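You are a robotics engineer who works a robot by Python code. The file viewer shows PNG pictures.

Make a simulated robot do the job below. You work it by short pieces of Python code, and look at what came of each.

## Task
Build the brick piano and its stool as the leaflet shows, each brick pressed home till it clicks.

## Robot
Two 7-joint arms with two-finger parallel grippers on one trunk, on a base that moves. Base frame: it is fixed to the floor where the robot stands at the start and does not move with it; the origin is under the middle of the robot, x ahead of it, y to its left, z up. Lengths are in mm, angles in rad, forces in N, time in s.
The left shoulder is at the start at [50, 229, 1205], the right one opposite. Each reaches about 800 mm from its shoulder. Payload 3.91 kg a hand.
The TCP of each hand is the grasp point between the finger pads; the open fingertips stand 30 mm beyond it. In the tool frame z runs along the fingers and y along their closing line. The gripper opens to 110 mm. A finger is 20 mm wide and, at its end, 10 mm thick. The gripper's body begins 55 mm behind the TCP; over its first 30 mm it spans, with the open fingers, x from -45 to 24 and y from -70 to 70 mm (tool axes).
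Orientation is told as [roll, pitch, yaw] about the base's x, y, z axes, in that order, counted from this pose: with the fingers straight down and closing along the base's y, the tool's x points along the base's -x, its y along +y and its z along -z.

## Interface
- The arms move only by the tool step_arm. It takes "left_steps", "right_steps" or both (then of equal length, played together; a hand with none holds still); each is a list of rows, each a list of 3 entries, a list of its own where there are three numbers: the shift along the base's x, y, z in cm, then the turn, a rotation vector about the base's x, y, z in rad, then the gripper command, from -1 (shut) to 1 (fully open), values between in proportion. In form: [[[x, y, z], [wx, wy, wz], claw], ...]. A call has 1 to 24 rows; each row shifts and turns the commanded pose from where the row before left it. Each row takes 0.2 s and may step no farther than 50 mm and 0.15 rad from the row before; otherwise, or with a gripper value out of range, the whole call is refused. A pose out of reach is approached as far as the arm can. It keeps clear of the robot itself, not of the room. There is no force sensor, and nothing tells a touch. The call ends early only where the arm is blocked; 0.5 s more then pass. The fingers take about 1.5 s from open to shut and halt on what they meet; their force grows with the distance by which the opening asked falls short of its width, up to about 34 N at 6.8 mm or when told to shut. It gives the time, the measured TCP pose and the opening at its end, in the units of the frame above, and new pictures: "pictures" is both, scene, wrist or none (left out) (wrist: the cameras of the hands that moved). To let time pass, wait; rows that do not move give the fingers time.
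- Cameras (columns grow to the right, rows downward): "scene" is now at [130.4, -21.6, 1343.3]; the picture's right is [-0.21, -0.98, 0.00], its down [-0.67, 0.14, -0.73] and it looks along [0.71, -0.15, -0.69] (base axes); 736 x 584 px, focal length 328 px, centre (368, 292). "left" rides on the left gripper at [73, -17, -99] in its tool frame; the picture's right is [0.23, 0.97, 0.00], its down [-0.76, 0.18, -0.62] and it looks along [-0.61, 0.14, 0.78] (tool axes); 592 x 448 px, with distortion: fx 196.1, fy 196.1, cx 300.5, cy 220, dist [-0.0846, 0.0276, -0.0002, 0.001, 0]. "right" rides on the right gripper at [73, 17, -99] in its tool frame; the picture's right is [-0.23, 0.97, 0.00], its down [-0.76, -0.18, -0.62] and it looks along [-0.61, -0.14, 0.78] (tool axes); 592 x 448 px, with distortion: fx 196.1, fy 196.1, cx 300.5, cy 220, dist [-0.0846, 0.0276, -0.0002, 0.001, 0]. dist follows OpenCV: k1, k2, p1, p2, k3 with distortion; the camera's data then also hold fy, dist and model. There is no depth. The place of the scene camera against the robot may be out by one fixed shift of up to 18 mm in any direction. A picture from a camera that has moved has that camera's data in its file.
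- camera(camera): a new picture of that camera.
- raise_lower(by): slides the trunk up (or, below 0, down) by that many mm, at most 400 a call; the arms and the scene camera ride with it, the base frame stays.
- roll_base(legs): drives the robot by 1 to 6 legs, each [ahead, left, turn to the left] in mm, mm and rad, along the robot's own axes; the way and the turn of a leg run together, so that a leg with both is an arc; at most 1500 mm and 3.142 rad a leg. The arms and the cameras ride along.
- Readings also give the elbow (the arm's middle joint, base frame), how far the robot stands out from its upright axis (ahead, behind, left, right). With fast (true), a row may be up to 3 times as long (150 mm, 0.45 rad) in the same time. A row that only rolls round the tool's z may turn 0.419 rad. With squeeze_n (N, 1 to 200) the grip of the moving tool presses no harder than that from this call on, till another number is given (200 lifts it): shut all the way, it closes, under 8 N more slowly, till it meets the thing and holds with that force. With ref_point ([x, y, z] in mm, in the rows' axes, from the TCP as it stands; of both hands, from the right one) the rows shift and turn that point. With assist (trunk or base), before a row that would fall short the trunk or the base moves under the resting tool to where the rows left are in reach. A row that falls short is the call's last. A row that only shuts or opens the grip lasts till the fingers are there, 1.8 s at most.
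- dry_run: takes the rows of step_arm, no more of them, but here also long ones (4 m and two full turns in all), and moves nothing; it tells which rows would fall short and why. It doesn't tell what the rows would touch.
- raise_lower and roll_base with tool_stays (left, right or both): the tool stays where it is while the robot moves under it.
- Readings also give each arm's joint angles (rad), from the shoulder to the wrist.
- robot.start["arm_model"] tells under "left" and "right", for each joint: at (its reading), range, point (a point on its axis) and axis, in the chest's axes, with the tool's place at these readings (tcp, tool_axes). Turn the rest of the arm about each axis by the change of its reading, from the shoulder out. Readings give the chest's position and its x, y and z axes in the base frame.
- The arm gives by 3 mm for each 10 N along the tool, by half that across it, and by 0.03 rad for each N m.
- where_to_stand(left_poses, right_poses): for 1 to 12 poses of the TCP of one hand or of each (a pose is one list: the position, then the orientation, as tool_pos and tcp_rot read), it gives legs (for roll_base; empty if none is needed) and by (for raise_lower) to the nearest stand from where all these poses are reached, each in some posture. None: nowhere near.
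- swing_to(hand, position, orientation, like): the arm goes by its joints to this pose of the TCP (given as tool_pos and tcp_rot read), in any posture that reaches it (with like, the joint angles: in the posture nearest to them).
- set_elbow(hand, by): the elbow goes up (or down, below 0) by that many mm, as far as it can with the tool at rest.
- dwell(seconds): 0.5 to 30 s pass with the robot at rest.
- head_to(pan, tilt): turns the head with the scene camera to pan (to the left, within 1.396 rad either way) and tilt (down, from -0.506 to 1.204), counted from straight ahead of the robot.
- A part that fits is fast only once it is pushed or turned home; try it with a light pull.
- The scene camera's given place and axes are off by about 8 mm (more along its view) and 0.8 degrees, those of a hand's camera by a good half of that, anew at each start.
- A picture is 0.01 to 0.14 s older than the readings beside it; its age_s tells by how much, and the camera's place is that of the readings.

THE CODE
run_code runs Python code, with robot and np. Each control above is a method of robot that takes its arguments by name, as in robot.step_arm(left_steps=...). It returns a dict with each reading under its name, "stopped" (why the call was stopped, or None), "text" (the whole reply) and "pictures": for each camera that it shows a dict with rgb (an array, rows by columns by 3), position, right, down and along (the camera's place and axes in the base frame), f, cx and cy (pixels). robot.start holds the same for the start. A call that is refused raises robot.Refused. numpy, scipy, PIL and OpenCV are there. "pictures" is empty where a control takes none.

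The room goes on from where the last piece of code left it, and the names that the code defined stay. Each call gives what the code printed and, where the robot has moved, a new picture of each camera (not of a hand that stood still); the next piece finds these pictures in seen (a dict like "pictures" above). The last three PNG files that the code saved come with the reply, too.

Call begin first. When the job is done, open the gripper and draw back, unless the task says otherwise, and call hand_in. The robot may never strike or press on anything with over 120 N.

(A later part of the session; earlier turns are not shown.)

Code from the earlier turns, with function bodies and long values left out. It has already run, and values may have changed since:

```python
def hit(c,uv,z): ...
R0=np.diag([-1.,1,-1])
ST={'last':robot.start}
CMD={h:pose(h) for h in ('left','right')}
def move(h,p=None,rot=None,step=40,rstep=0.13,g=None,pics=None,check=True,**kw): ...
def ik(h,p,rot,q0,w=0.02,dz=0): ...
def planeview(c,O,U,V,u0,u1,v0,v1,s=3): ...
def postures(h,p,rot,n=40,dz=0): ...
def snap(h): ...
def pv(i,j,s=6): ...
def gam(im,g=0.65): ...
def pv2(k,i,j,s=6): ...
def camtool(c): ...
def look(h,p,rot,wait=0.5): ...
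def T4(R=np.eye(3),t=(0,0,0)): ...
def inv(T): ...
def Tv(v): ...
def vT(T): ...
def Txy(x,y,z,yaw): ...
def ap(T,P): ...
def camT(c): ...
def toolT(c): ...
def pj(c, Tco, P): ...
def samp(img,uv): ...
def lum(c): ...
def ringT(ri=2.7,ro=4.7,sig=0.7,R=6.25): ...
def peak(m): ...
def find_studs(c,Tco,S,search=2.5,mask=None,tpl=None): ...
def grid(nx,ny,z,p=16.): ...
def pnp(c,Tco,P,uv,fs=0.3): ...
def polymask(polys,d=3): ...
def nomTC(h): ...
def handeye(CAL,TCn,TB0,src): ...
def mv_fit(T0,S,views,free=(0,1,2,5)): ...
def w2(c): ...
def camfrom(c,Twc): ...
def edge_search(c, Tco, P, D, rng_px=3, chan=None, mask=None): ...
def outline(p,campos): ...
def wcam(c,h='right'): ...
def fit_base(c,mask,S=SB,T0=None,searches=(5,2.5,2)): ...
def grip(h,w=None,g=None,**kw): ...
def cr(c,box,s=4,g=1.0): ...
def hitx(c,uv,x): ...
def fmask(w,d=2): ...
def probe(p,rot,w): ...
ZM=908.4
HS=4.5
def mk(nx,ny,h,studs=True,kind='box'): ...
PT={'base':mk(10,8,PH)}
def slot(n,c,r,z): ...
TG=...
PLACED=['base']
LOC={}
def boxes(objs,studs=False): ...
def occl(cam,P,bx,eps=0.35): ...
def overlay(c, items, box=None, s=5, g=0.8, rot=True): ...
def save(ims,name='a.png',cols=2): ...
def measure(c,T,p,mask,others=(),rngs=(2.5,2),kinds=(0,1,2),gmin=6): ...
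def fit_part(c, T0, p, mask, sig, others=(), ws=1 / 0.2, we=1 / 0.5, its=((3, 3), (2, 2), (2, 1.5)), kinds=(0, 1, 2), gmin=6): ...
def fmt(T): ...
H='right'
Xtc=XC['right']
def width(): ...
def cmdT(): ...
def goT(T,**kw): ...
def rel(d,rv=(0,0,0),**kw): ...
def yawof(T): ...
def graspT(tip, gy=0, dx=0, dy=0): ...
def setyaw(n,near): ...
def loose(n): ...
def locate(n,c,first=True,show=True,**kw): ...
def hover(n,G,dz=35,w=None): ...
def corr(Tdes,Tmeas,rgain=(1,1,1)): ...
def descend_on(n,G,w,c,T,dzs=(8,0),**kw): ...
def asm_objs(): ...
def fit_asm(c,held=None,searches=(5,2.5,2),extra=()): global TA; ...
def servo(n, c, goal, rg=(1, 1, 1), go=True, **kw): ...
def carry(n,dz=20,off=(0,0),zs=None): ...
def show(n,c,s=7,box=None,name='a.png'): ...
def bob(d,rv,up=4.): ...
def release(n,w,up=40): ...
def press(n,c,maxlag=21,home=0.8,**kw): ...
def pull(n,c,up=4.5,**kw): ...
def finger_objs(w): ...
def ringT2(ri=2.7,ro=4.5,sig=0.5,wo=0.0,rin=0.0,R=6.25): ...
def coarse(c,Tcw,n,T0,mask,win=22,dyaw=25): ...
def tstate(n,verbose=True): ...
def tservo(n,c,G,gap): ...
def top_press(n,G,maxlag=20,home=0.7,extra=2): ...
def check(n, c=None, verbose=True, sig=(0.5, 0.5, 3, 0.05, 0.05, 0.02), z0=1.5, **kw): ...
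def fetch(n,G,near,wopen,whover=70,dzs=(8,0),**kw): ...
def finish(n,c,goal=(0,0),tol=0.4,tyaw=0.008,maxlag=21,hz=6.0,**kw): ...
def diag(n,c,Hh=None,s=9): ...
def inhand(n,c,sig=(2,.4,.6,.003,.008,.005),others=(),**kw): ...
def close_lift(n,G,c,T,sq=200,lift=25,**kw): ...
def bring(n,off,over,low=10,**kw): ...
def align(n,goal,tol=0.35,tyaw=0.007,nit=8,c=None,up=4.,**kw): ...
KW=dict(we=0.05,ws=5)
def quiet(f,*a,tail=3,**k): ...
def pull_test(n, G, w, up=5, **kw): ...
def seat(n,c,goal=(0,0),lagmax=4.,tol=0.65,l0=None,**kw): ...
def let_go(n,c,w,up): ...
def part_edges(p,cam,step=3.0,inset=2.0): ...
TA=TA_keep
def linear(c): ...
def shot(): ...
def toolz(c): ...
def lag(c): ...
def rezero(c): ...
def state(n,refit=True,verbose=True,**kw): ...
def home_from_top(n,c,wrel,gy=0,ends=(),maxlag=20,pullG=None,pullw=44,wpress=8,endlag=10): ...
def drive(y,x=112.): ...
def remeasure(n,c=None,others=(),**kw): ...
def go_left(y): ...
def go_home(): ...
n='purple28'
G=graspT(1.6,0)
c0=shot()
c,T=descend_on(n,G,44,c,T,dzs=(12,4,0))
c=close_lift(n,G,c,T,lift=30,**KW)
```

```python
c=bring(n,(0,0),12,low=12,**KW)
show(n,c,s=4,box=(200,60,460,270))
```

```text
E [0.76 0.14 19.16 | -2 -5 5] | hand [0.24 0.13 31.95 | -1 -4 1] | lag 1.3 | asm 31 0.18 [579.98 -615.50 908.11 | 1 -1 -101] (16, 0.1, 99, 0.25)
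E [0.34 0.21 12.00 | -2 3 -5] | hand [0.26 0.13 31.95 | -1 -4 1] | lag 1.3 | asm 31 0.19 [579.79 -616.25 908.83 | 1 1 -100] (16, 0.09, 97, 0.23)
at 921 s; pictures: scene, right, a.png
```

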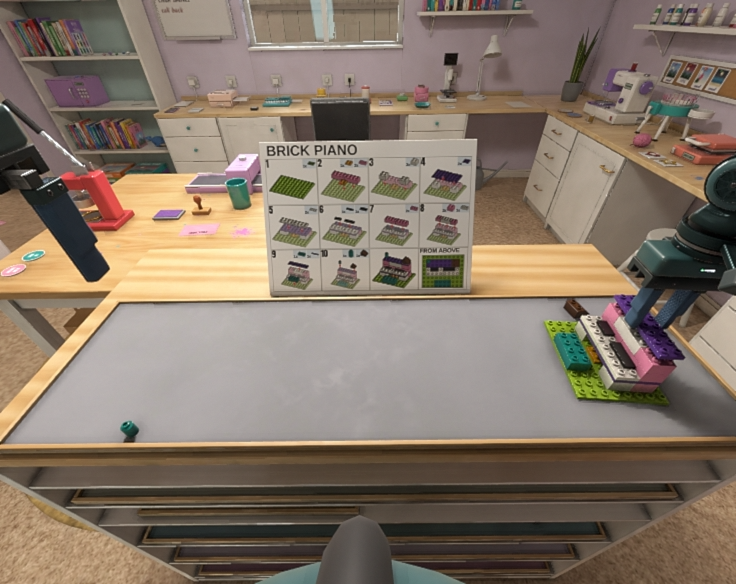

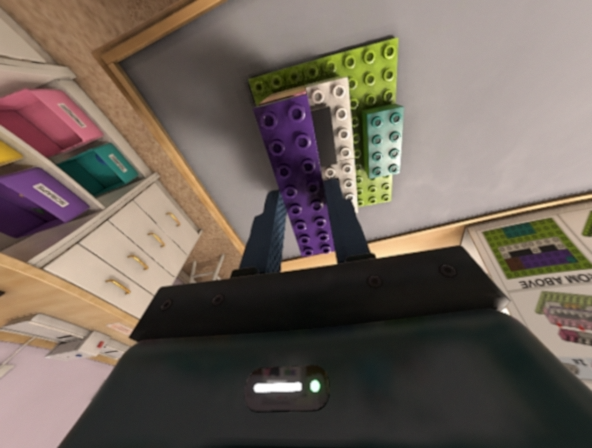

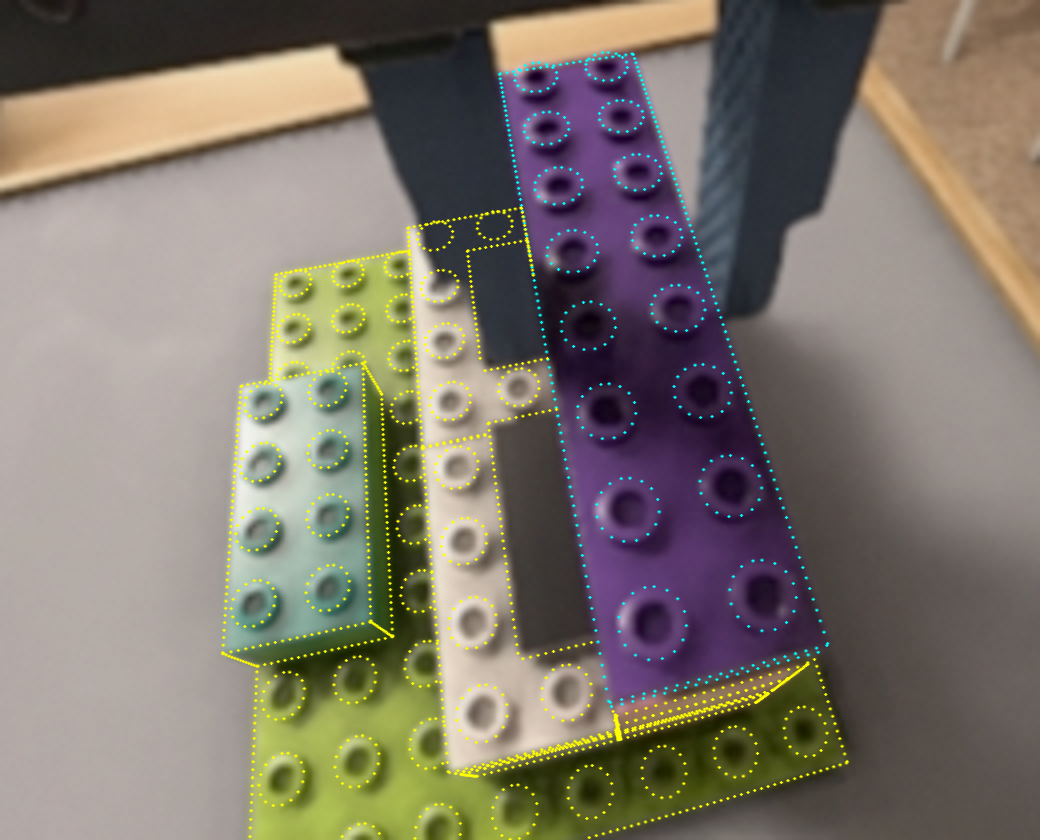

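```python
c,ok=align(n,(0,0,6.2),tyaw=0.005,**KW); print(ok)
show(n,c,s=4,box=(200,60,460,270));
```

```text
E [0.32 0.21 12.02 | -2 3 -5] | hand [0.26 0.13 31.92 | -1 -4 1] | lag 1.0 | asm 31 0.19 [579.79 -616.24 908.83 | 1 1 -100] (16, 0.09, 97, 0.21)
E [-1.07 0.05 4.91 | -1 6 -4] | hand [0.22 0.13 31.89 | -1 -7 2] | lag -0.3 | asm 30 0.15 [579.86 -615.55 908.25 | 1 1 -100] (16, 0.09, 105, 0.23)
E [-0.92 0.15 5.68 | -2 6 -4] | hand [0.22 0.12 31.89 | -1 -8 1] | lag -0.8 | asm 30 0.18 [579.59 -616.57 908.57 | -0 -0 -101] (16, 0.09, 105, 0.25)
E [-0.75 -0.92 6.10 | -1 6 -4] | hand [0.22 0.12 31.89 | -1 -7 1] | lag -0.9 | asm 31 0.15 [580.55 -615.46 909.72 | 1 -0 -101] (16, 0.09, 103, 0.33)
E [-0.80 -0.59 6.44 | -2 6 -4] | hand [0.22 0.12 31.89 | -1 -7 1] | lag -0.7 | asm 31 0.16 [580.00 -615.21 909.75 | 2 0 -100] (16, 0.09, 105, 0.34)
E [-0.87 -0.91 7.57 | -2 6 -4] | hand [0.22 0.13 31.88 | -1 -7 1] | lag 0.7 | asm 31 0.15 [580.21 -614.73 908.47 | 0 -0 -99] (16, 0.09, 103, 0.37)
E [-0.05 1.50 5.91 | -2 6 -4] | hand [0.21 0.12 31.90 | -1 -7 1] | lag 0.4 | asm 30 0.17 [580.45 -615.46 908.97 | 1 -0 -100] (16, 0.09, 103, 0.22)
E [-0.36 0.06 5.15 | -1 7 -4] | hand [0.21 0.13 31.90 | -1 -7 2] | lag -0.7 | asm 30 0.19 [579.41 -614.75 909.37 | 2 0 -101] (16, 0.1, 105, 0.22)
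E [-0.14 -1.80 6.15 | -1 6 -4] | hand [0.22 0.12 31.89 | -1 -7 1] | lag -0.7 | asm 31 0.14 [580.35 -616.38 909.61 | 1 -1 -101] (16, 0.09, 92, 0.28)
False
at 931 s; pictures: scene, right, a.png
```

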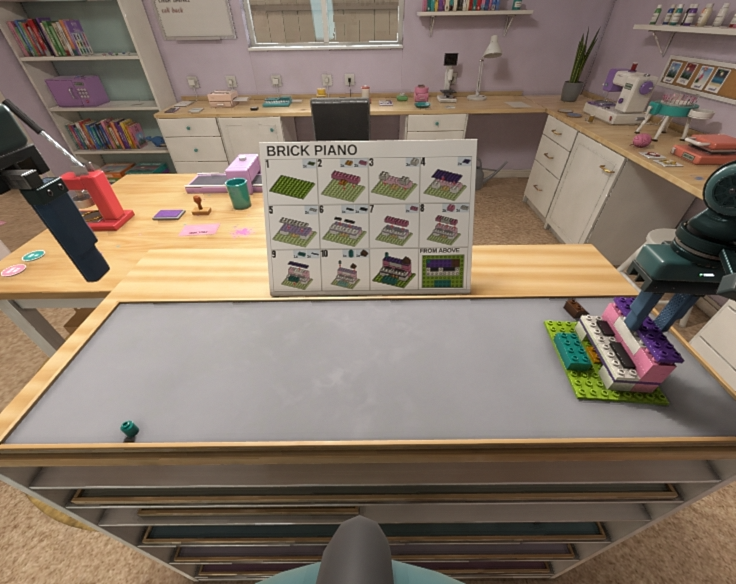

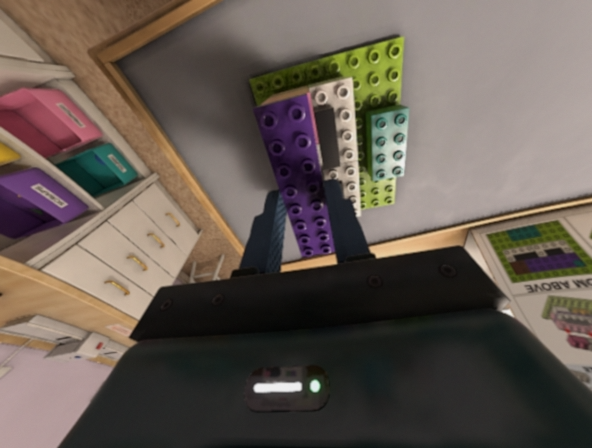

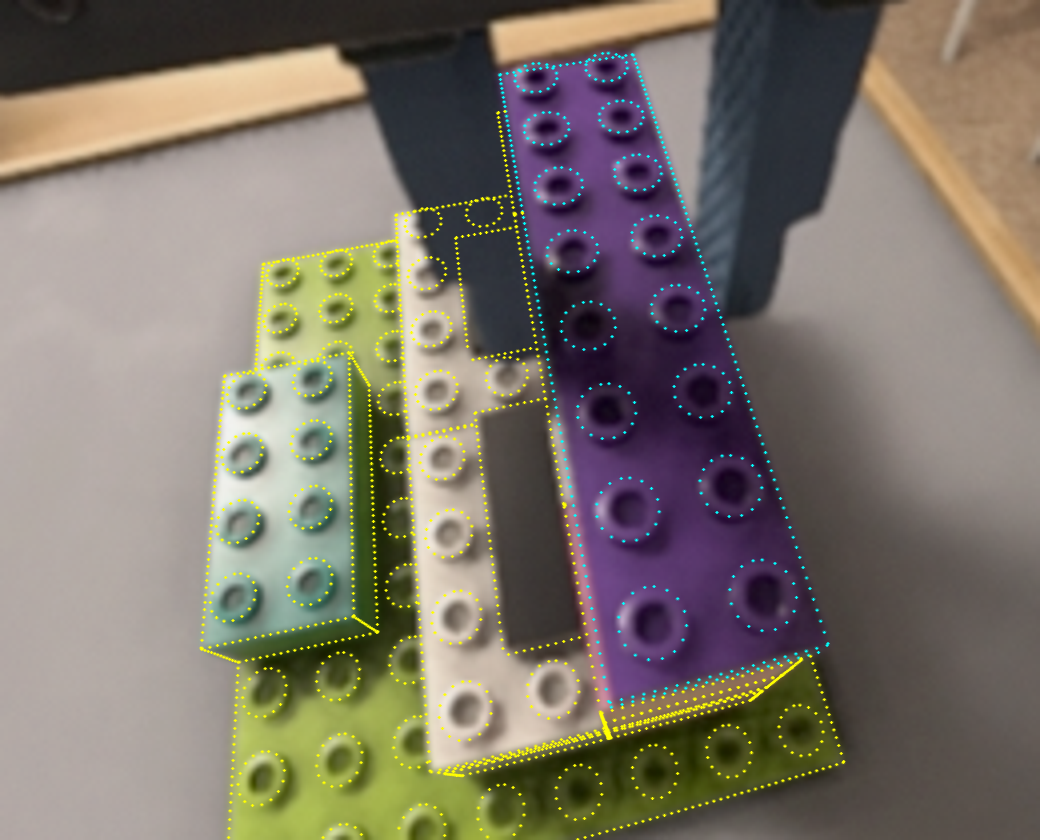

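```python
c,ok=align(n,(0,0,6.0),tol=0.4,tyaw=0.005,up=0,nit=8,**KW); print(ok)
```

```text
E [-0.16 -1.81 6.19 | -1 6 -4] | hand [0.23 0.12 31.89 | -1 -7 2] | lag -0.7 | asm 31 0.14 [580.36 -616.37 909.58 | 1 -1 -101] (16, 0.09, 92, 0.28)
E [-0.42 -0.22 6.09 | -2 5 -5] | hand [0.22 0.13 31.88 | -1 -7 2] | lag -0.8 | asm 31 0.16 [580.26 -615.33 907.73 | 1 0 -100] (16, 0.09, 105, 0.25)
E [0.52 0.19 5.88 | -2 7 6] | hand [0.22 0.13 31.88 | -1 -8 2] | lag -1.0 | asm 31 0.17 [579.86 -615.57 908.51 | 1 0 -101] (16, 0.09, 99, 0.26)
E [-0.37 0.09 5.90 | -2 6 -4] | hand [0.22 0.13 31.89 | -1 -7 2] | lag -1.0 | asm 31 0.14 [579.87 -615.59 908.25 | 1 2 -101] (16, 0.09, 105, 0.23)
True
at 933 s; pictures: scene
```

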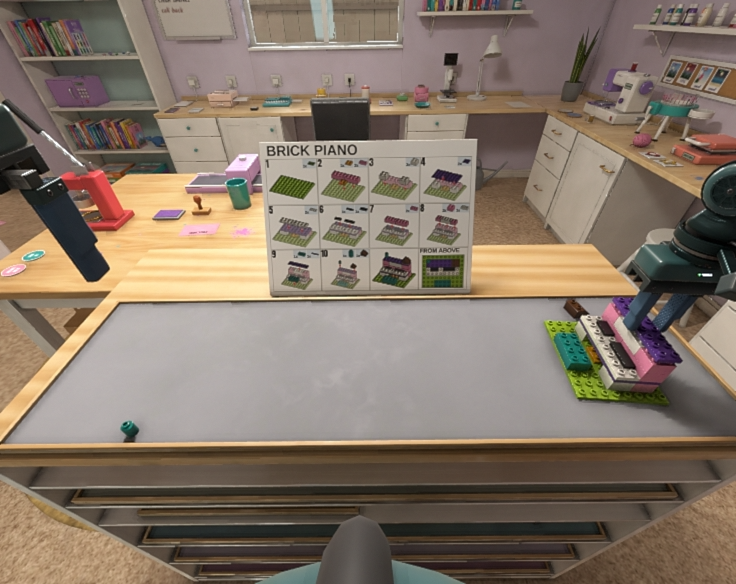

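```python
c=seat(n,c,(0,0),lagmax=4.5,**KW)
show(n,c,s=4,box=(200,60,460,270));
```

```text
E [-0.38 0.06 4.89 | -2 6 -4] | hand [0.22 0.13 31.89 | -1 -7 2] | lag -0.7 | asm 30 0.18 [580.05 -616.04 908.57 | 1 0 -99] (16, 0.09, 105, 0.22)
E [-0.30 0.14 3.78 | -1 5 -4] | hand [0.23 0.12 31.87 | -1 -7 2] | lag -0.5 | asm 30 0.18 [579.87 -616.03 908.62 | 2 0 -101] (16, 0.09, 105, 0.26)
E [0.30 0.13 3.17 | -2 2 -1] | hand [0.22 0.13 31.88 | -1 -7 2] | lag 0.2 | asm 30 0.17 [579.44 -615.87 907.53 | 0 1 -105] (16, 0.09, 100, 0.23)
E [0.28 0.11 3.00 | -2 2 -1] | hand [0.24 0.12 31.87 | -1 -7 2] | lag 1.3 | asm 30 0.16 [579.43 -615.90 907.57 | 0 1 -104] (16, 0.09, 103, 0.21)
E [0.27 0.11 2.94 | -2 1 -1] | hand [0.23 0.13 31.88 | -1 -7 2] | lag 2.5 | asm 30 0.16 [579.48 -615.91 907.54 | 0 1 -104] (16, 0.09, 103, 0.21)
at 936 s; pictures: scene, a.png
```

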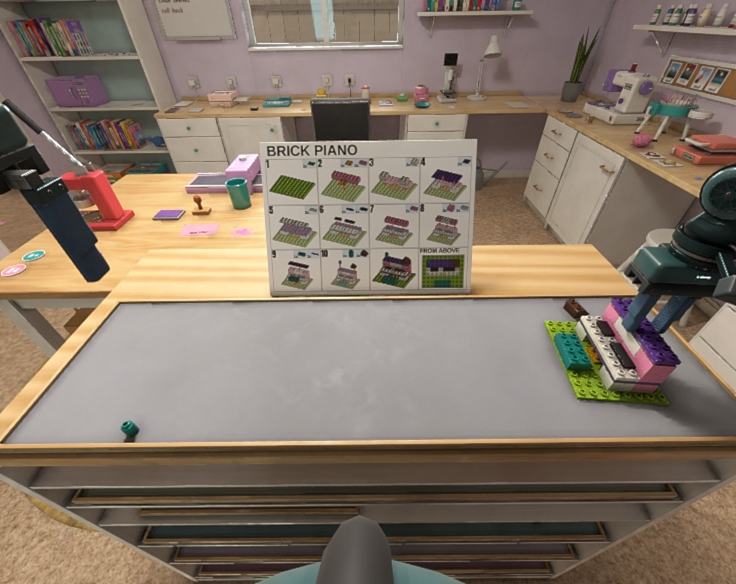

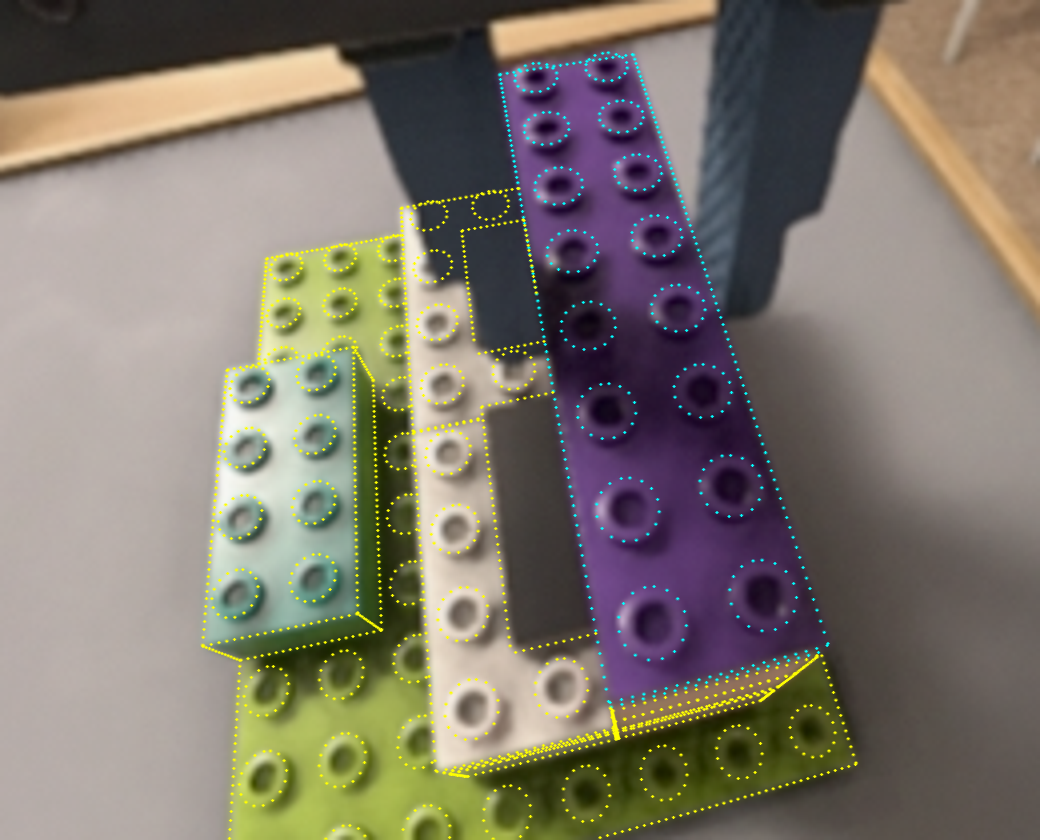

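```python
let_go(n,c,44,0); top=PT[n]['h']+HS+3.6; tip=inv(c['Hh'])[2,3]-30+3.5
rel([0,0,top-tip+7],step=5); grip(H,70)
c=check(n,z0=3,sig=(.6,.6,3,.1,.1,.02),**KW); im1=show(n,c,s=4,box=(200,60,460,270),name=None)
if np.abs(c['E'][:2,3]).max()<1.1 and c['E'][2,3]<4.4:
    grip(H,8)
    c,ok=top_press(n,graspT(0,0,dx=-32),maxlag=20,home=0.9,extra=0); print(ok)
    grip(H,70); c=check(n,z0=1.5,sig=(.6,.6,3,.1,.1,.02),**KW)
save([im1,show(n,c,s=4,box=(200,60,460,270),name=None)])
```

```text
check purple28 [0.44 -0.10 2.84 | -4 -3 2] {'ns': 16, 'es': 0.08, 'ne': 107, 'ee': 0.27} 28 0.16
tool [-0.01 0.22 52.02 | -3 -5 2] gap 11.12 | lag 0.6 | asm 34 0.18 [579.42 -615.74 908.70 | 1 -1 -103]
tool [-31.91 -0.49 48.69 | -3 -7 2] gap 7.79 | lag -0.6 | asm 33 0.18 [579.25 -615.35 908.97 | 0 0 -106]
tool [-30.60 0.60 47.20 | -3 2 3] gap 6.30 | lag 0.2 | asm 33 0.2 [579.57 -615.19 909.16 | 1 1 -104]
tool [-31.47 -0.08 43.74 | -5 3 2] gap 2.84 | lag -0.3 | asm 33 0.22 [578.90 -615.98 908.69 | 1 1 -104]
tool [-31.28 -0.15 43.58 | -6 -1 1] gap 2.68 | lag 2.6 | asm 33 0.17 [578.63 -616.03 908.41 | 1 1 -106]
tool [-31.35 -0.07 43.38 | -7 -2 1] gap 2.48 | lag 5.4 | asm 33 0.19 [578.70 -616.14 908.40 | 1 1 -106]
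tool [-31.44 -0.09 43.06 | -7 -5 1] gap 2.16 | lag 8.1 | asm 33 0.18 [578.36 -614.80 908.93 | 2 1 -105]
tool [-31.50 -0.12 43.00 | -5 -6 -0] gap 2.10 | lag 11.0 | asm 33 0.18 [578.40 -614.88 908.89 | 1 1 -105]
tool [-31.63 -0.01 42.97 | -6 -9 -0] gap 2.07 | lag 13.0 | asm 33 0.18 [578.76 -615.47 908.95 | 0 2 -102]
tool [-31.70 0.00 42.64 | -7 -10 -1] gap 1.74 | lag 14.6 | asm 33 0.18 [578.93 -615.63 908.62 | 0 2 -102]
tool [-31.87 -0.05 41.08 | -6 -13 -0] gap 0.18 | lag 15.1 | asm 33 0.19 [579.50 -615.33 908.21 | 1 1 -103]
True
check purple28 [0.31 0.02 1.67 | -16 -35 1] {'ns': 14, 'es': 0.07, 'ne': 86, 'ee': 0.35} 25 0.22
at 950 s; pictures: scene, right
```

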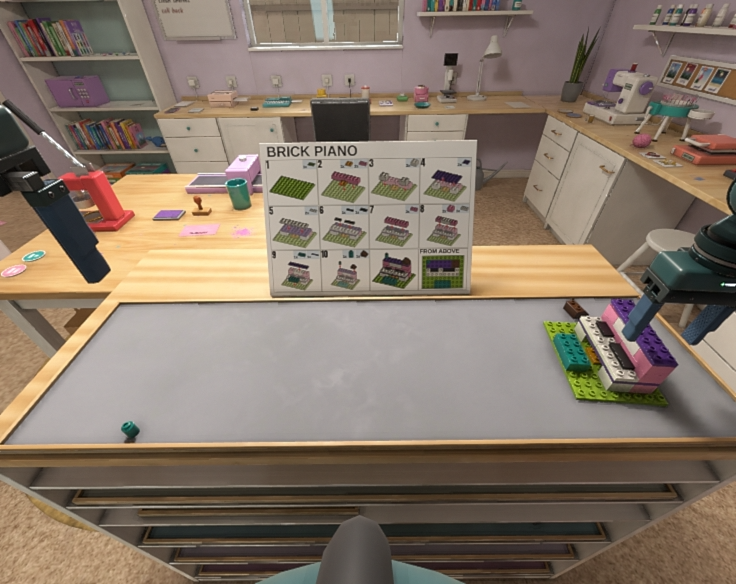

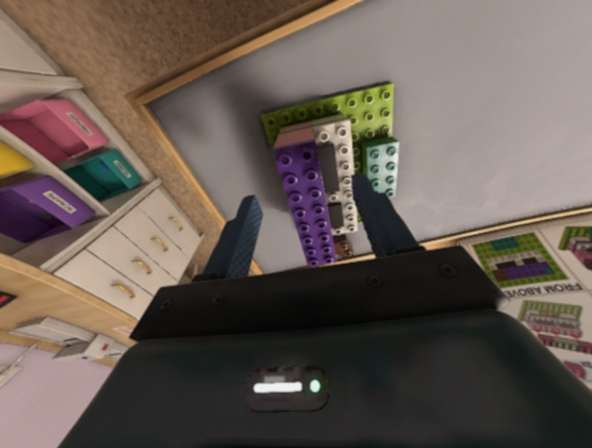

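```python
rel([0,0,3]); grip(H,8)
c,ok=top_press(n,graspT(0,0,dx=36),maxlag=21,home=0.3,extra=1); print(ok)
grip(H,70); c=check(n,z0=0.5,sig=(.6,.6,3,.1,.1,.02),**KW)
save([show(n,c,s=4,box=(200,40,460,270),name=None)])
```

```text
tool [-31.01 -1.01 51.93 | 0 4 2] gap 11.03 | lag 0.0 | asm 33 0.18 [579.36 -615.02 909.51 | 1 -0 -106]
tool [35.13 1.31 51.01 | -0 5 -0] gap 10.11 | lag 1.1 | asm 27 0.13 [580.00 -615.17 908.35 | 1 -0 -103]
tool [36.13 -1.07 45.88 | -0 4 -1] gap 4.98 | lag 0.6 | asm 27 0.17 [580.00 -615.01 909.08 | 2 -1 -102]
tool [36.07 -0.68 44.04 | -1 4 -0] gap 3.14 | lag 1.8 | asm 27 0.19 [579.94 -614.39 908.53 | 2 -0 -103]
tool [36.02 -0.69 43.87 | -1 -1 -0] gap 2.97 | lag 4.6 | asm 27 0.16 [579.86 -613.94 908.19 | 3 0 -105]
tool [35.90 -0.63 43.59 | -2 -4 -1] gap 2.69 | lag 7.3 | asm 27 0.19 [580.05 -614.15 908.57 | 2 0 -103]
tool [35.81 -0.61 43.42 | -2 -9 -1] gap 2.52 | lag 10.2 | asm 27 0.16 [579.97 -614.45 908.05 | 1 -1 -103]
tool [35.85 -0.69 43.07 | -1 -10 -1] gap 2.17 | lag 11.8 | asm 27 0.18 [579.96 -614.46 908.08 | 1 -1 -102]
tool [36.03 -0.70 41.83 | -0 -9 -1] gap 0.93 | lag 12.6 | asm 27 0.18 [579.86 -615.74 907.95 | 2 0 -100]
tool [36.18 -0.79 40.55 | 0 -6 -1] gap -0.35 | lag 13.3 | asm 27 0.14 [580.03 -614.82 907.39 | 3 -0 -103]
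tool [36.18 -0.78 40.51 | 0 -6 -2] gap -0.39 | lag 14.3 | asm 27 0.16 [580.02 -614.83 907.43 | 3 -0 -103]
True
check purple28 [0.10 -0.09 0.10 | -5 6 -2] {'ns': 16, 'es': 0.07, 'ne': 96, 'ee': 0.43} 25 0.17
at 960 s; pictures: scene, right, a.png
```

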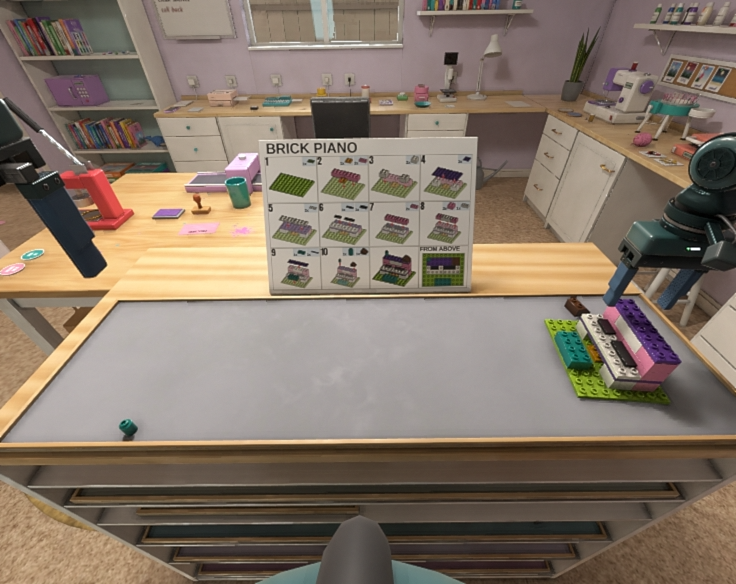

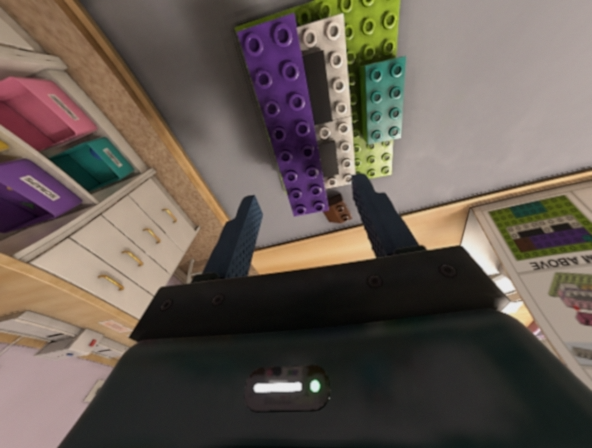

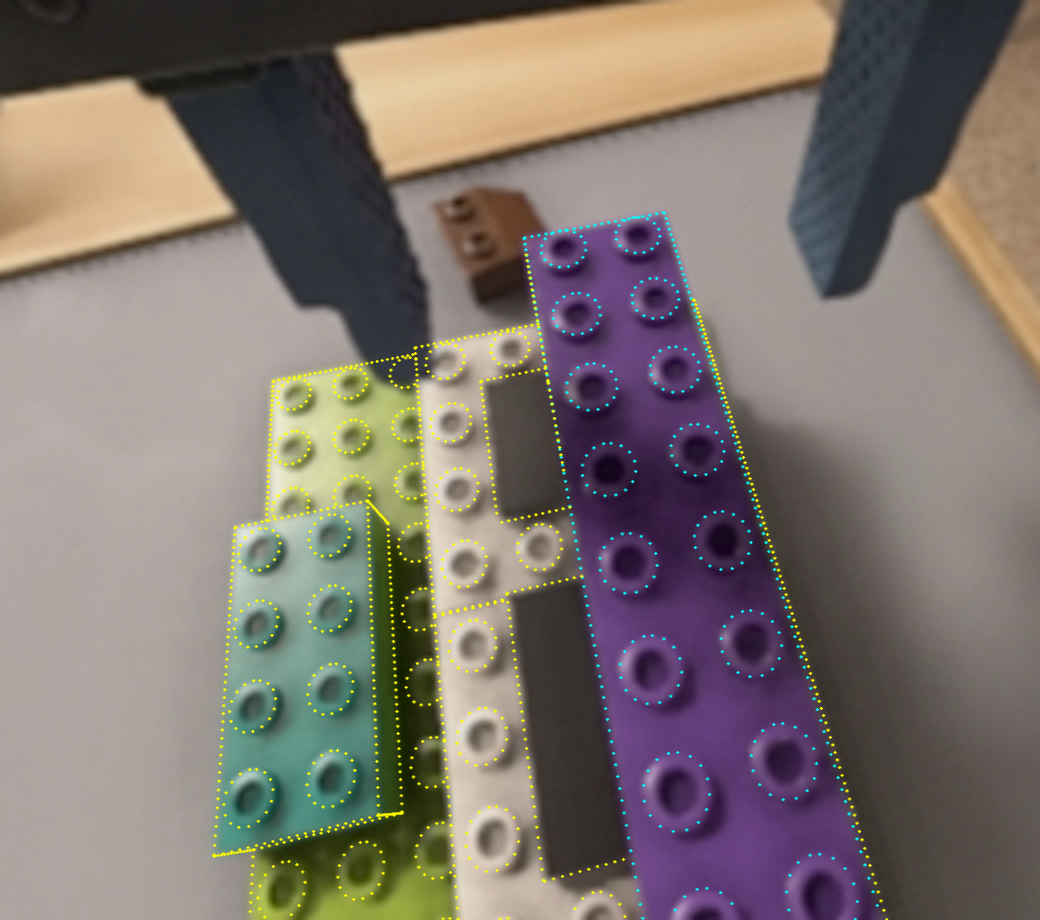

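```python
grip(H,8)
for dx,ml in ((-48,14),(0,20),(48,12),(-48,10)):
    c,ok=quiet(top_press,n,graspT(0,0,dx=dx),maxlag=ml,home=0.6,extra=ml-3,tail=2); print(dx,ok)
rel([0,0,3])
ok=pull_test(n,graspT(2.2,0),44); print(ok)
grip(H,70); rel([0,0,10]); c=check(n,z0=0.3,sig=(.4,.4,3,.1,.1,.02),**KW)
save([show(n,c,s=4,box=(200,40,460,270),name=None)])
```

```text
tool [-48.80 -0.35 40.93 | -1 -1 -7] gap 0.03 | lag 4.2 | asm 33 0.17 [578.72 -614.81 908.64 | 1 2 -104]
tool [-49.20 -0.43 40.18 | -0 -8 -7] gap -0.72 | lag 14.4 | asm 33 0.16 [579.17 -614.82 908.78 | 2 1 -105]
-48 True
tool [-0.63 -0.79 40.18 | 1 -0 1] gap -0.72 | lag 3.4 | asm 34 0.19 [578.74 -614.92 908.43 | 1 1 -104]
tool [-0.88 -0.71 40.22 | -0 -9 1] gap -0.68 | lag 20.4 | asm 34 0.15 [578.64 -614.63 908.29 | 1 1 -104]
0 True
tool [48.17 -0.22 40.59 | -1 1 -2] gap -0.31 | lag 5.2 | asm 23 0.15 [579.89 -614.91 908.44 | 1 0 -101]
tool [48.10 -0.21 40.43 | -1 -4 -1] gap -0.47 | lag 12.1 | asm 23 0.14 [580.35 -615.06 908.55 | 1 0 -102]
48 True
tool [-49.07 -0.73 39.97 | 1 0 2] gap -0.93 | lag 3.6 | asm 33 0.15 [580.67 -614.43 908.90 | 2 1 -105]
tool [-49.21 -0.60 40.07 | -1 -4 2] gap -0.83 | lag 10.7 | asm 33 0.16 [580.86 -615.29 909.02 | 1 1 -104]
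-48 True
tool [0.24 -0.32 32.97 | 2 -4 2] gap -7.93 | lag 3.2 | asm 28 0.2 [579.89 -615.55 908.90 | 1 1 -104]
tool [0.22 0.12 33.15 | 3 -4 2] gap -7.75 | lag 3.4 | asm 30 0.14 [579.81 -616.10 908.76 | 1 1 -104]
width 30.8
tool [0.21 0.16 33.18 | 2 -4 2] gap -7.72 | lag -1.5 | asm 30 0.15 [579.96 -615.53 910.82 | -0 1 -103]
pull: hand rose 2.1, against the model 0.03
True
check purple28 [0.33 -0.08 -0.53 | -6 -5 2] {'ns': 16, 'es': 0.07, 'ne': 98, 'ee': 0.37} 28 0.13
at 996 s; pictures: scene, right, a.png
```

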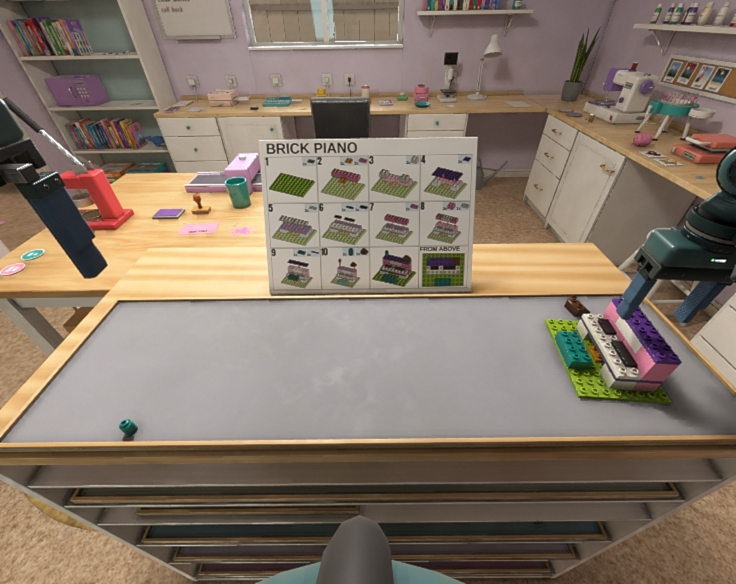

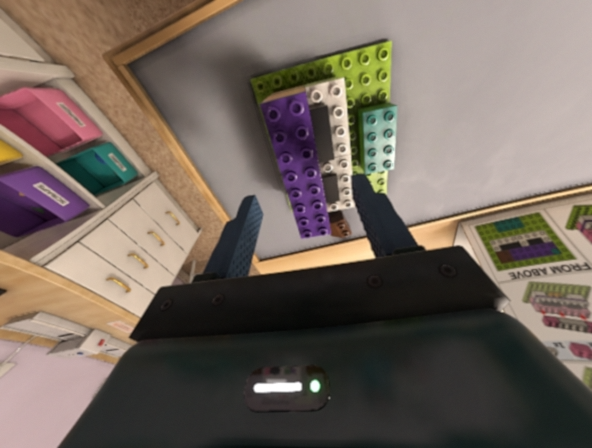

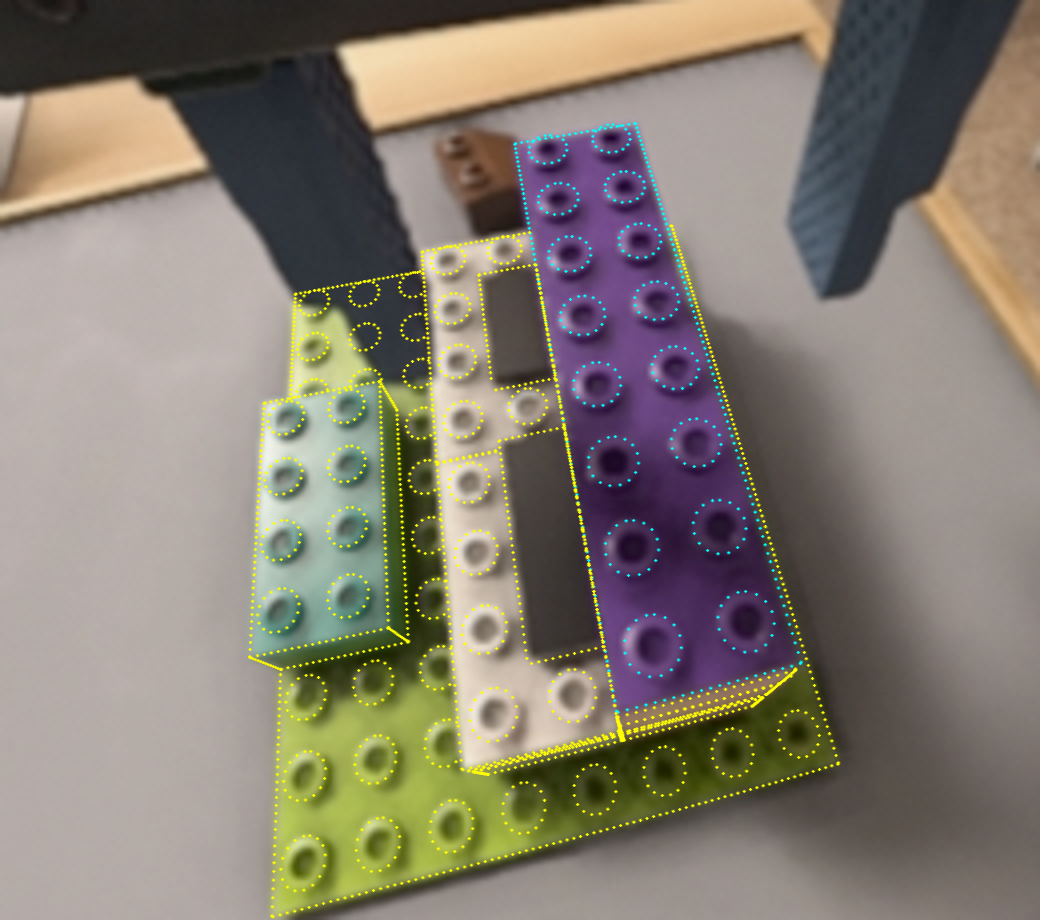

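```python
PLACED.append('purple28'); SAFE=1075
print(PLACED); print({k:(v if np.ndim(v)==0 else np.array(v).round(1).tolist()) for k,v in PT['brown'].items()}); print(PT['cyl'])
print(fmt(TG['brown']),fmt(TG['cyl']),fmt(TG['purple28']),fmt(LOC['brown']),fmt(LOC['cyl']),fmt(TA))
rel([0,0,1060-CMD[H][0][2]],step=20); move(H,[720,-617,1060],[0,0,0]); c=shot(); save(cr(c,(150,0,450,280),3,0.8))
```

```text
['base', 'white22a', 'white22b', 'orange', 'pinkC', 'pinkD', 'purpleA', 'purpleB', 'wplateB', 'wplateA', 'black12', 'black13', 'pinkA', 'pinkB', 'pink22b', 'white24', 'pink22a', 'teal24', 'purple28']
{'nx': 2, 'ny': 2, 'h': 19.2, 'hx': 15.85, 'hy': 15.85, 'S': [[8.0, -8.0, 23.7], [8.0, 8.0, 23.7]], 'kind': 'slope'}
{'nx': 1, 'ny': 1, 'h': 19.2, 'hx': 7.85, 'hy': 7.85, 'S': array([[ 0. ,  0. , 23.7]]), 'kind': 'cyl'}
[-48.00 -32.00 76.80 | 0 0 0] [56.00 -40.00 76.80 | 0 0 0] [0.00 -32.00 70.40 | 0 0 0] [678.63 -617.70 908.40 | 0 0 1745] [465.72 101.09 908.40 | 0 0 0] [579.13 -616.04 908.40 | 0 0 -106]
at 998 s; pictures: scene, right, a.png
```

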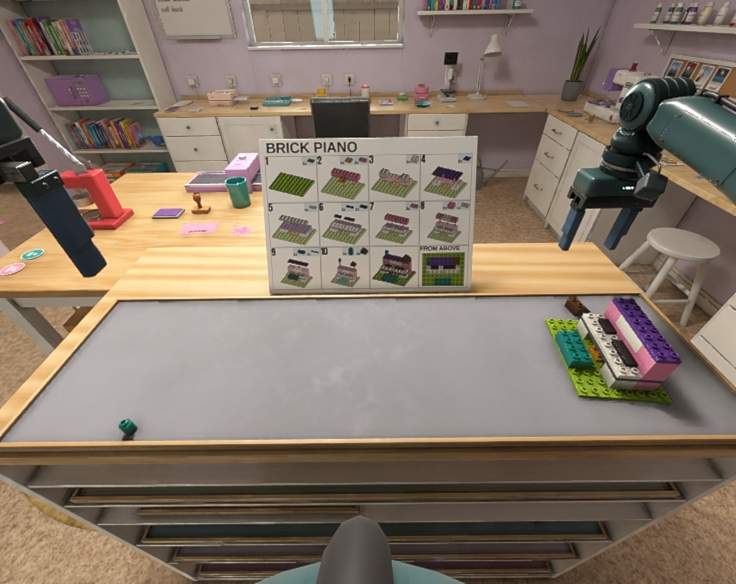

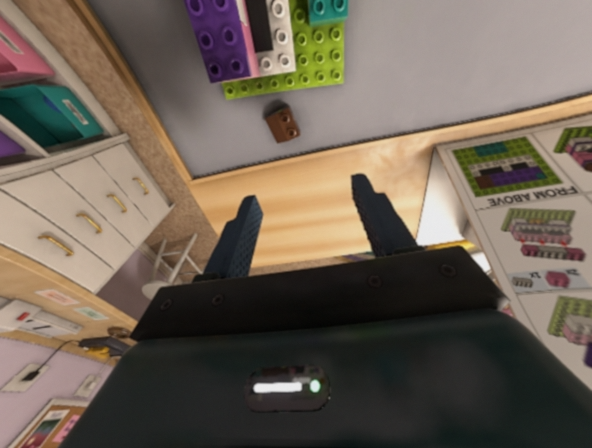

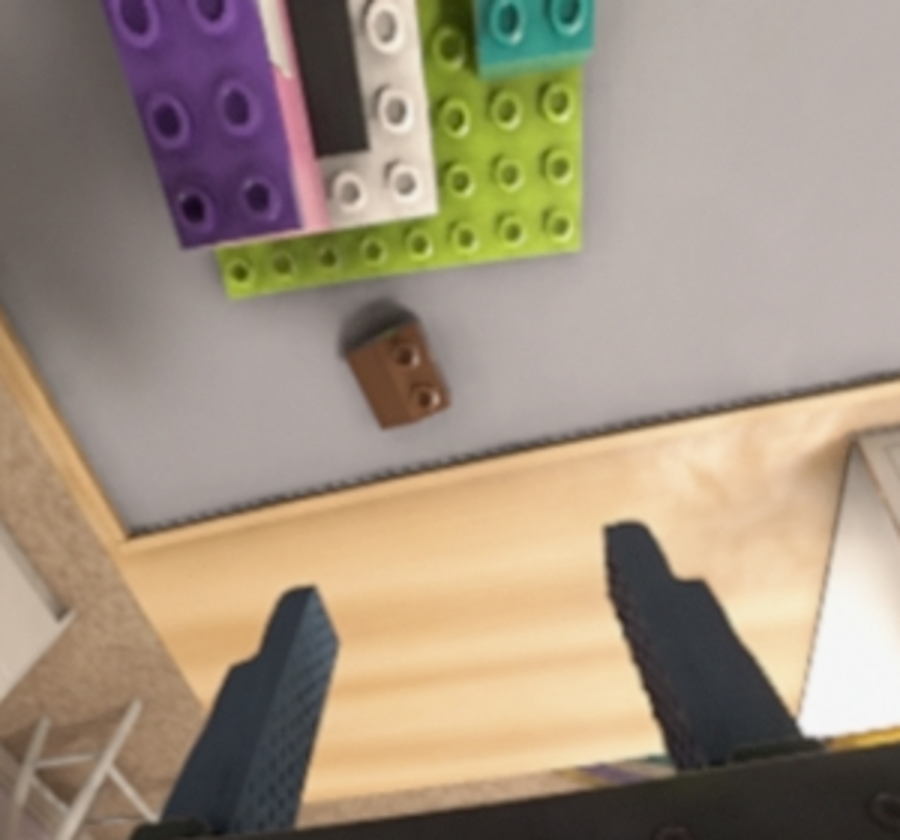

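```python
n='brown'
uv=np.array([[150+405.5/3-0.5,355.5/3-0.5],[150+425.5/3-0.5,398.5/3-0.5]])
P=hit(c,uv,ZM+23.7); print(P,np.linalg.norm(P[1]-P[0]))
d=P[1]-P[0]; yaw=np.arctan2(d[1],d[0])+np.pi/2; m=P.mean(0)-8*np.array([np.cos(yaw),np.sin(yaw),0])
LOC[n]=Txy(m[0],m[1],ZM,yaw); print(fmt(LOC[n]))
T=locate(n,c,False); im=overlay(c,[(T,PT[n],(0,255,255))],box=(255,90,325,155),s=12)
Ta,inf=fit_asm(c,None); print(inf)
Q=inv(Ta)@T; print('in asm',fmt(Q)); print(ap(Q,np.array([[x*16,y*16,0] for x in(-1,1) for y in (-1,1)])).round(1))
save(im)
```

```text
[[ 686.24 -626.23  932.1 ]
 [ 702.11 -622.97  932.1 ]] 16.200093006480994
[695.78 -632.44 908.40 | 0 0 1773]
brown at [693.71 -634.69 908.13 | -2 1 1753] score 0.00 {'ns': 2, 'es': 0.16, 'ne': 69, 'ee': 0.27}
{'n': 22, 'e': 0.13, 'W': '[580.50 -616.31 907.95 | 2 1 -102]'}
in asm [114.49 -6.76 0.28 | -4 2 1855]
[[134.3 -17.6   0.4]
 [103.6 -26.6   0.3]
 [125.4  13.1   0.2]
 [ 94.6   4.1   0.2]]
at 998 s; pictures: a.png
```

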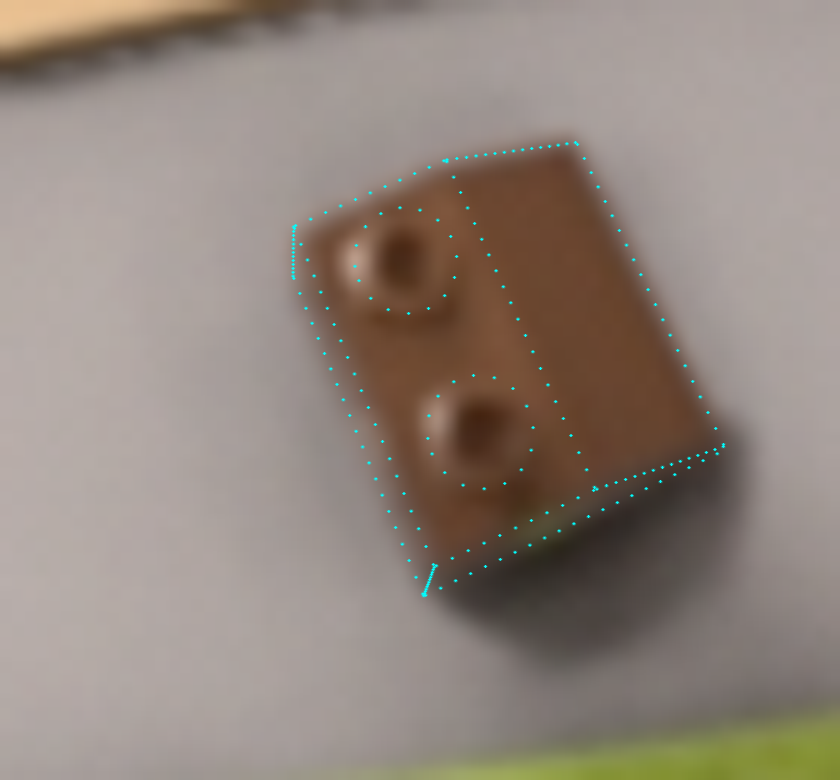

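```python
G=graspT(4,0,dx=1.5)
move(H,[694,-635,1060],[0,0,yawof(LOC[n])],g=56/55-1)
hover(n,G,45,w=56); c=shot(); T=locate(n,c,False)
print(ST['last']['text'])
save(overlay(c,[(T,PT[n],(0,255,255))],s=6))
```

```text
brown at [692.05 -632.79 908.14 | -0 1 1763] score 0.00 {'ns': 2, 'es': 0.24, 'ne': 62, 'ee': 0.25}
time: 1003.0
left_tool_pos: [473.6, 64.8, 1210.5]
left_tcp_rot: [-0.002, -0.001, -0.008]
left_gripper_width: 109.9
left_joint angles: [2.079, 1.141, -1.501, 1.962, -1.147, 1.969, -2.225]
left_elbow: [293.5, 270.9, 1276.6]
right_tool_pos: [694.6, -633.3, 987.4]
right_tcp_rot: [-0.003, 0.001, 1.753]
right_gripper_width: 55.6
right_joint angles: [1.421, 0.752, -1.347, 0.925, 1.41, -1.597, -1.606]
right_elbow: [394.4, -658.6, 1172.8]
right joints allow a turn about the tool's z of: [4.538, -1.396]
trunk travel left (down, up): [-425.0, 78.0]
robot x, y, heading: [111.6, -230.7, -0.014]
stands out: [647.0, 295.0, 566.0, 500.0]
chest position: [111.1, -227.6, 1203.4]
chest axes: [[0.9999, -0.0107, 0.0], [0.0107, 0.9999, 0.0], [0.0, 0.0, 1.0]]
head pan, tilt: [0.0, 0.719]
at 1003 s; pictures: scene, right, a.png
```

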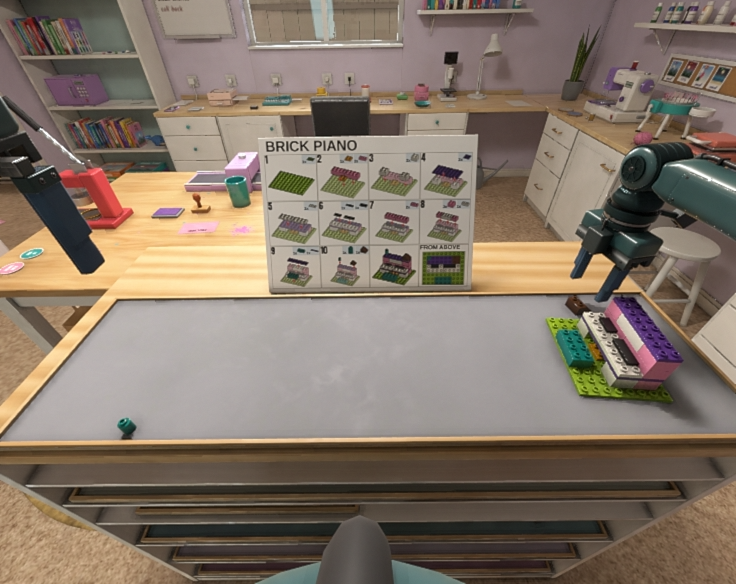

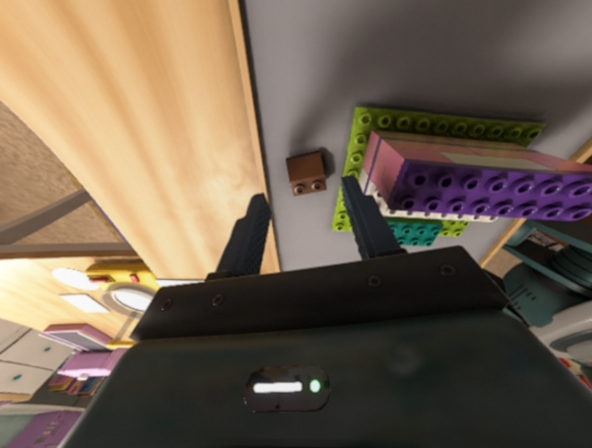

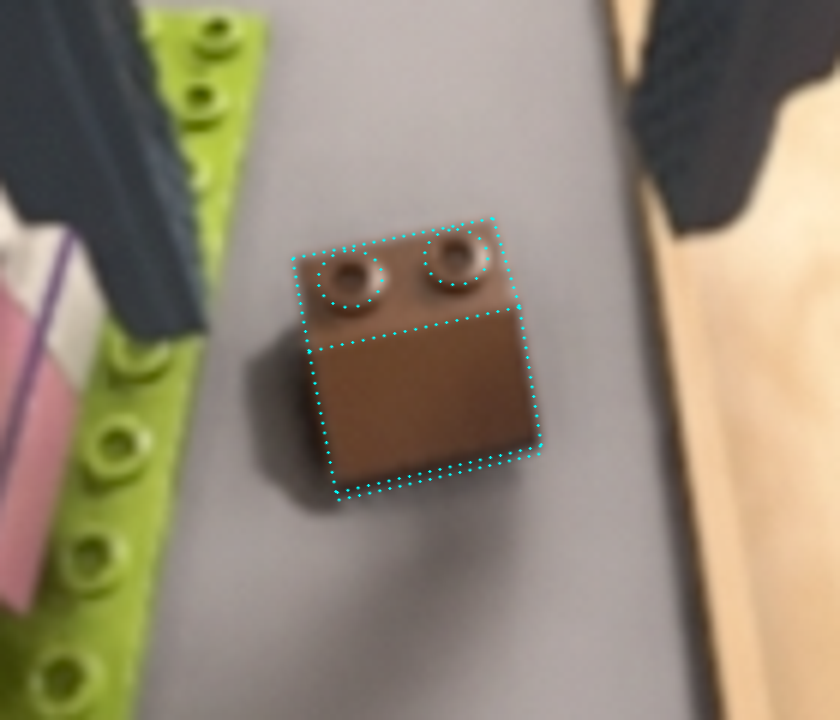

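```python
c,T=descend_on(n,G,39,c,T,dzs=(25,12))
Ta,inf=fit_asm(c,None); Q=inv(Ta)@inv(Xtc); print('tool in asm',fmt(Q@inv(T4(R0))),inf)
print(ap(Q,np.array([[x,y,30] for x in(-10,10) for y in (-29.5,29.5)])).round(1))
save(overlay(c,[(T,PT[n],(0,255,255))],s=6))
```

```text
dz 25 tool in part [2.47 0.21 60.92 | -3 2 -2] read z 969.2
 dz 12 tool in part [-0.13 -0.31 46.03 | 3 -10 2] read z 954.2
tool in asm [114.53 -6.29 45.54 | 12 -5 1863] {'n': 17, 'e': 0.22, 'W': '[579.34 -615.68 908.68 | -1 0 -102]'}
[[139.7  12.1  15.6]
 [ 83.2  -4.9  15.7]
 [145.5  -7.1  15.4]
 [ 89.  -24.1  15.5]]
at 1005 s; pictures: scene, right, a.png
```

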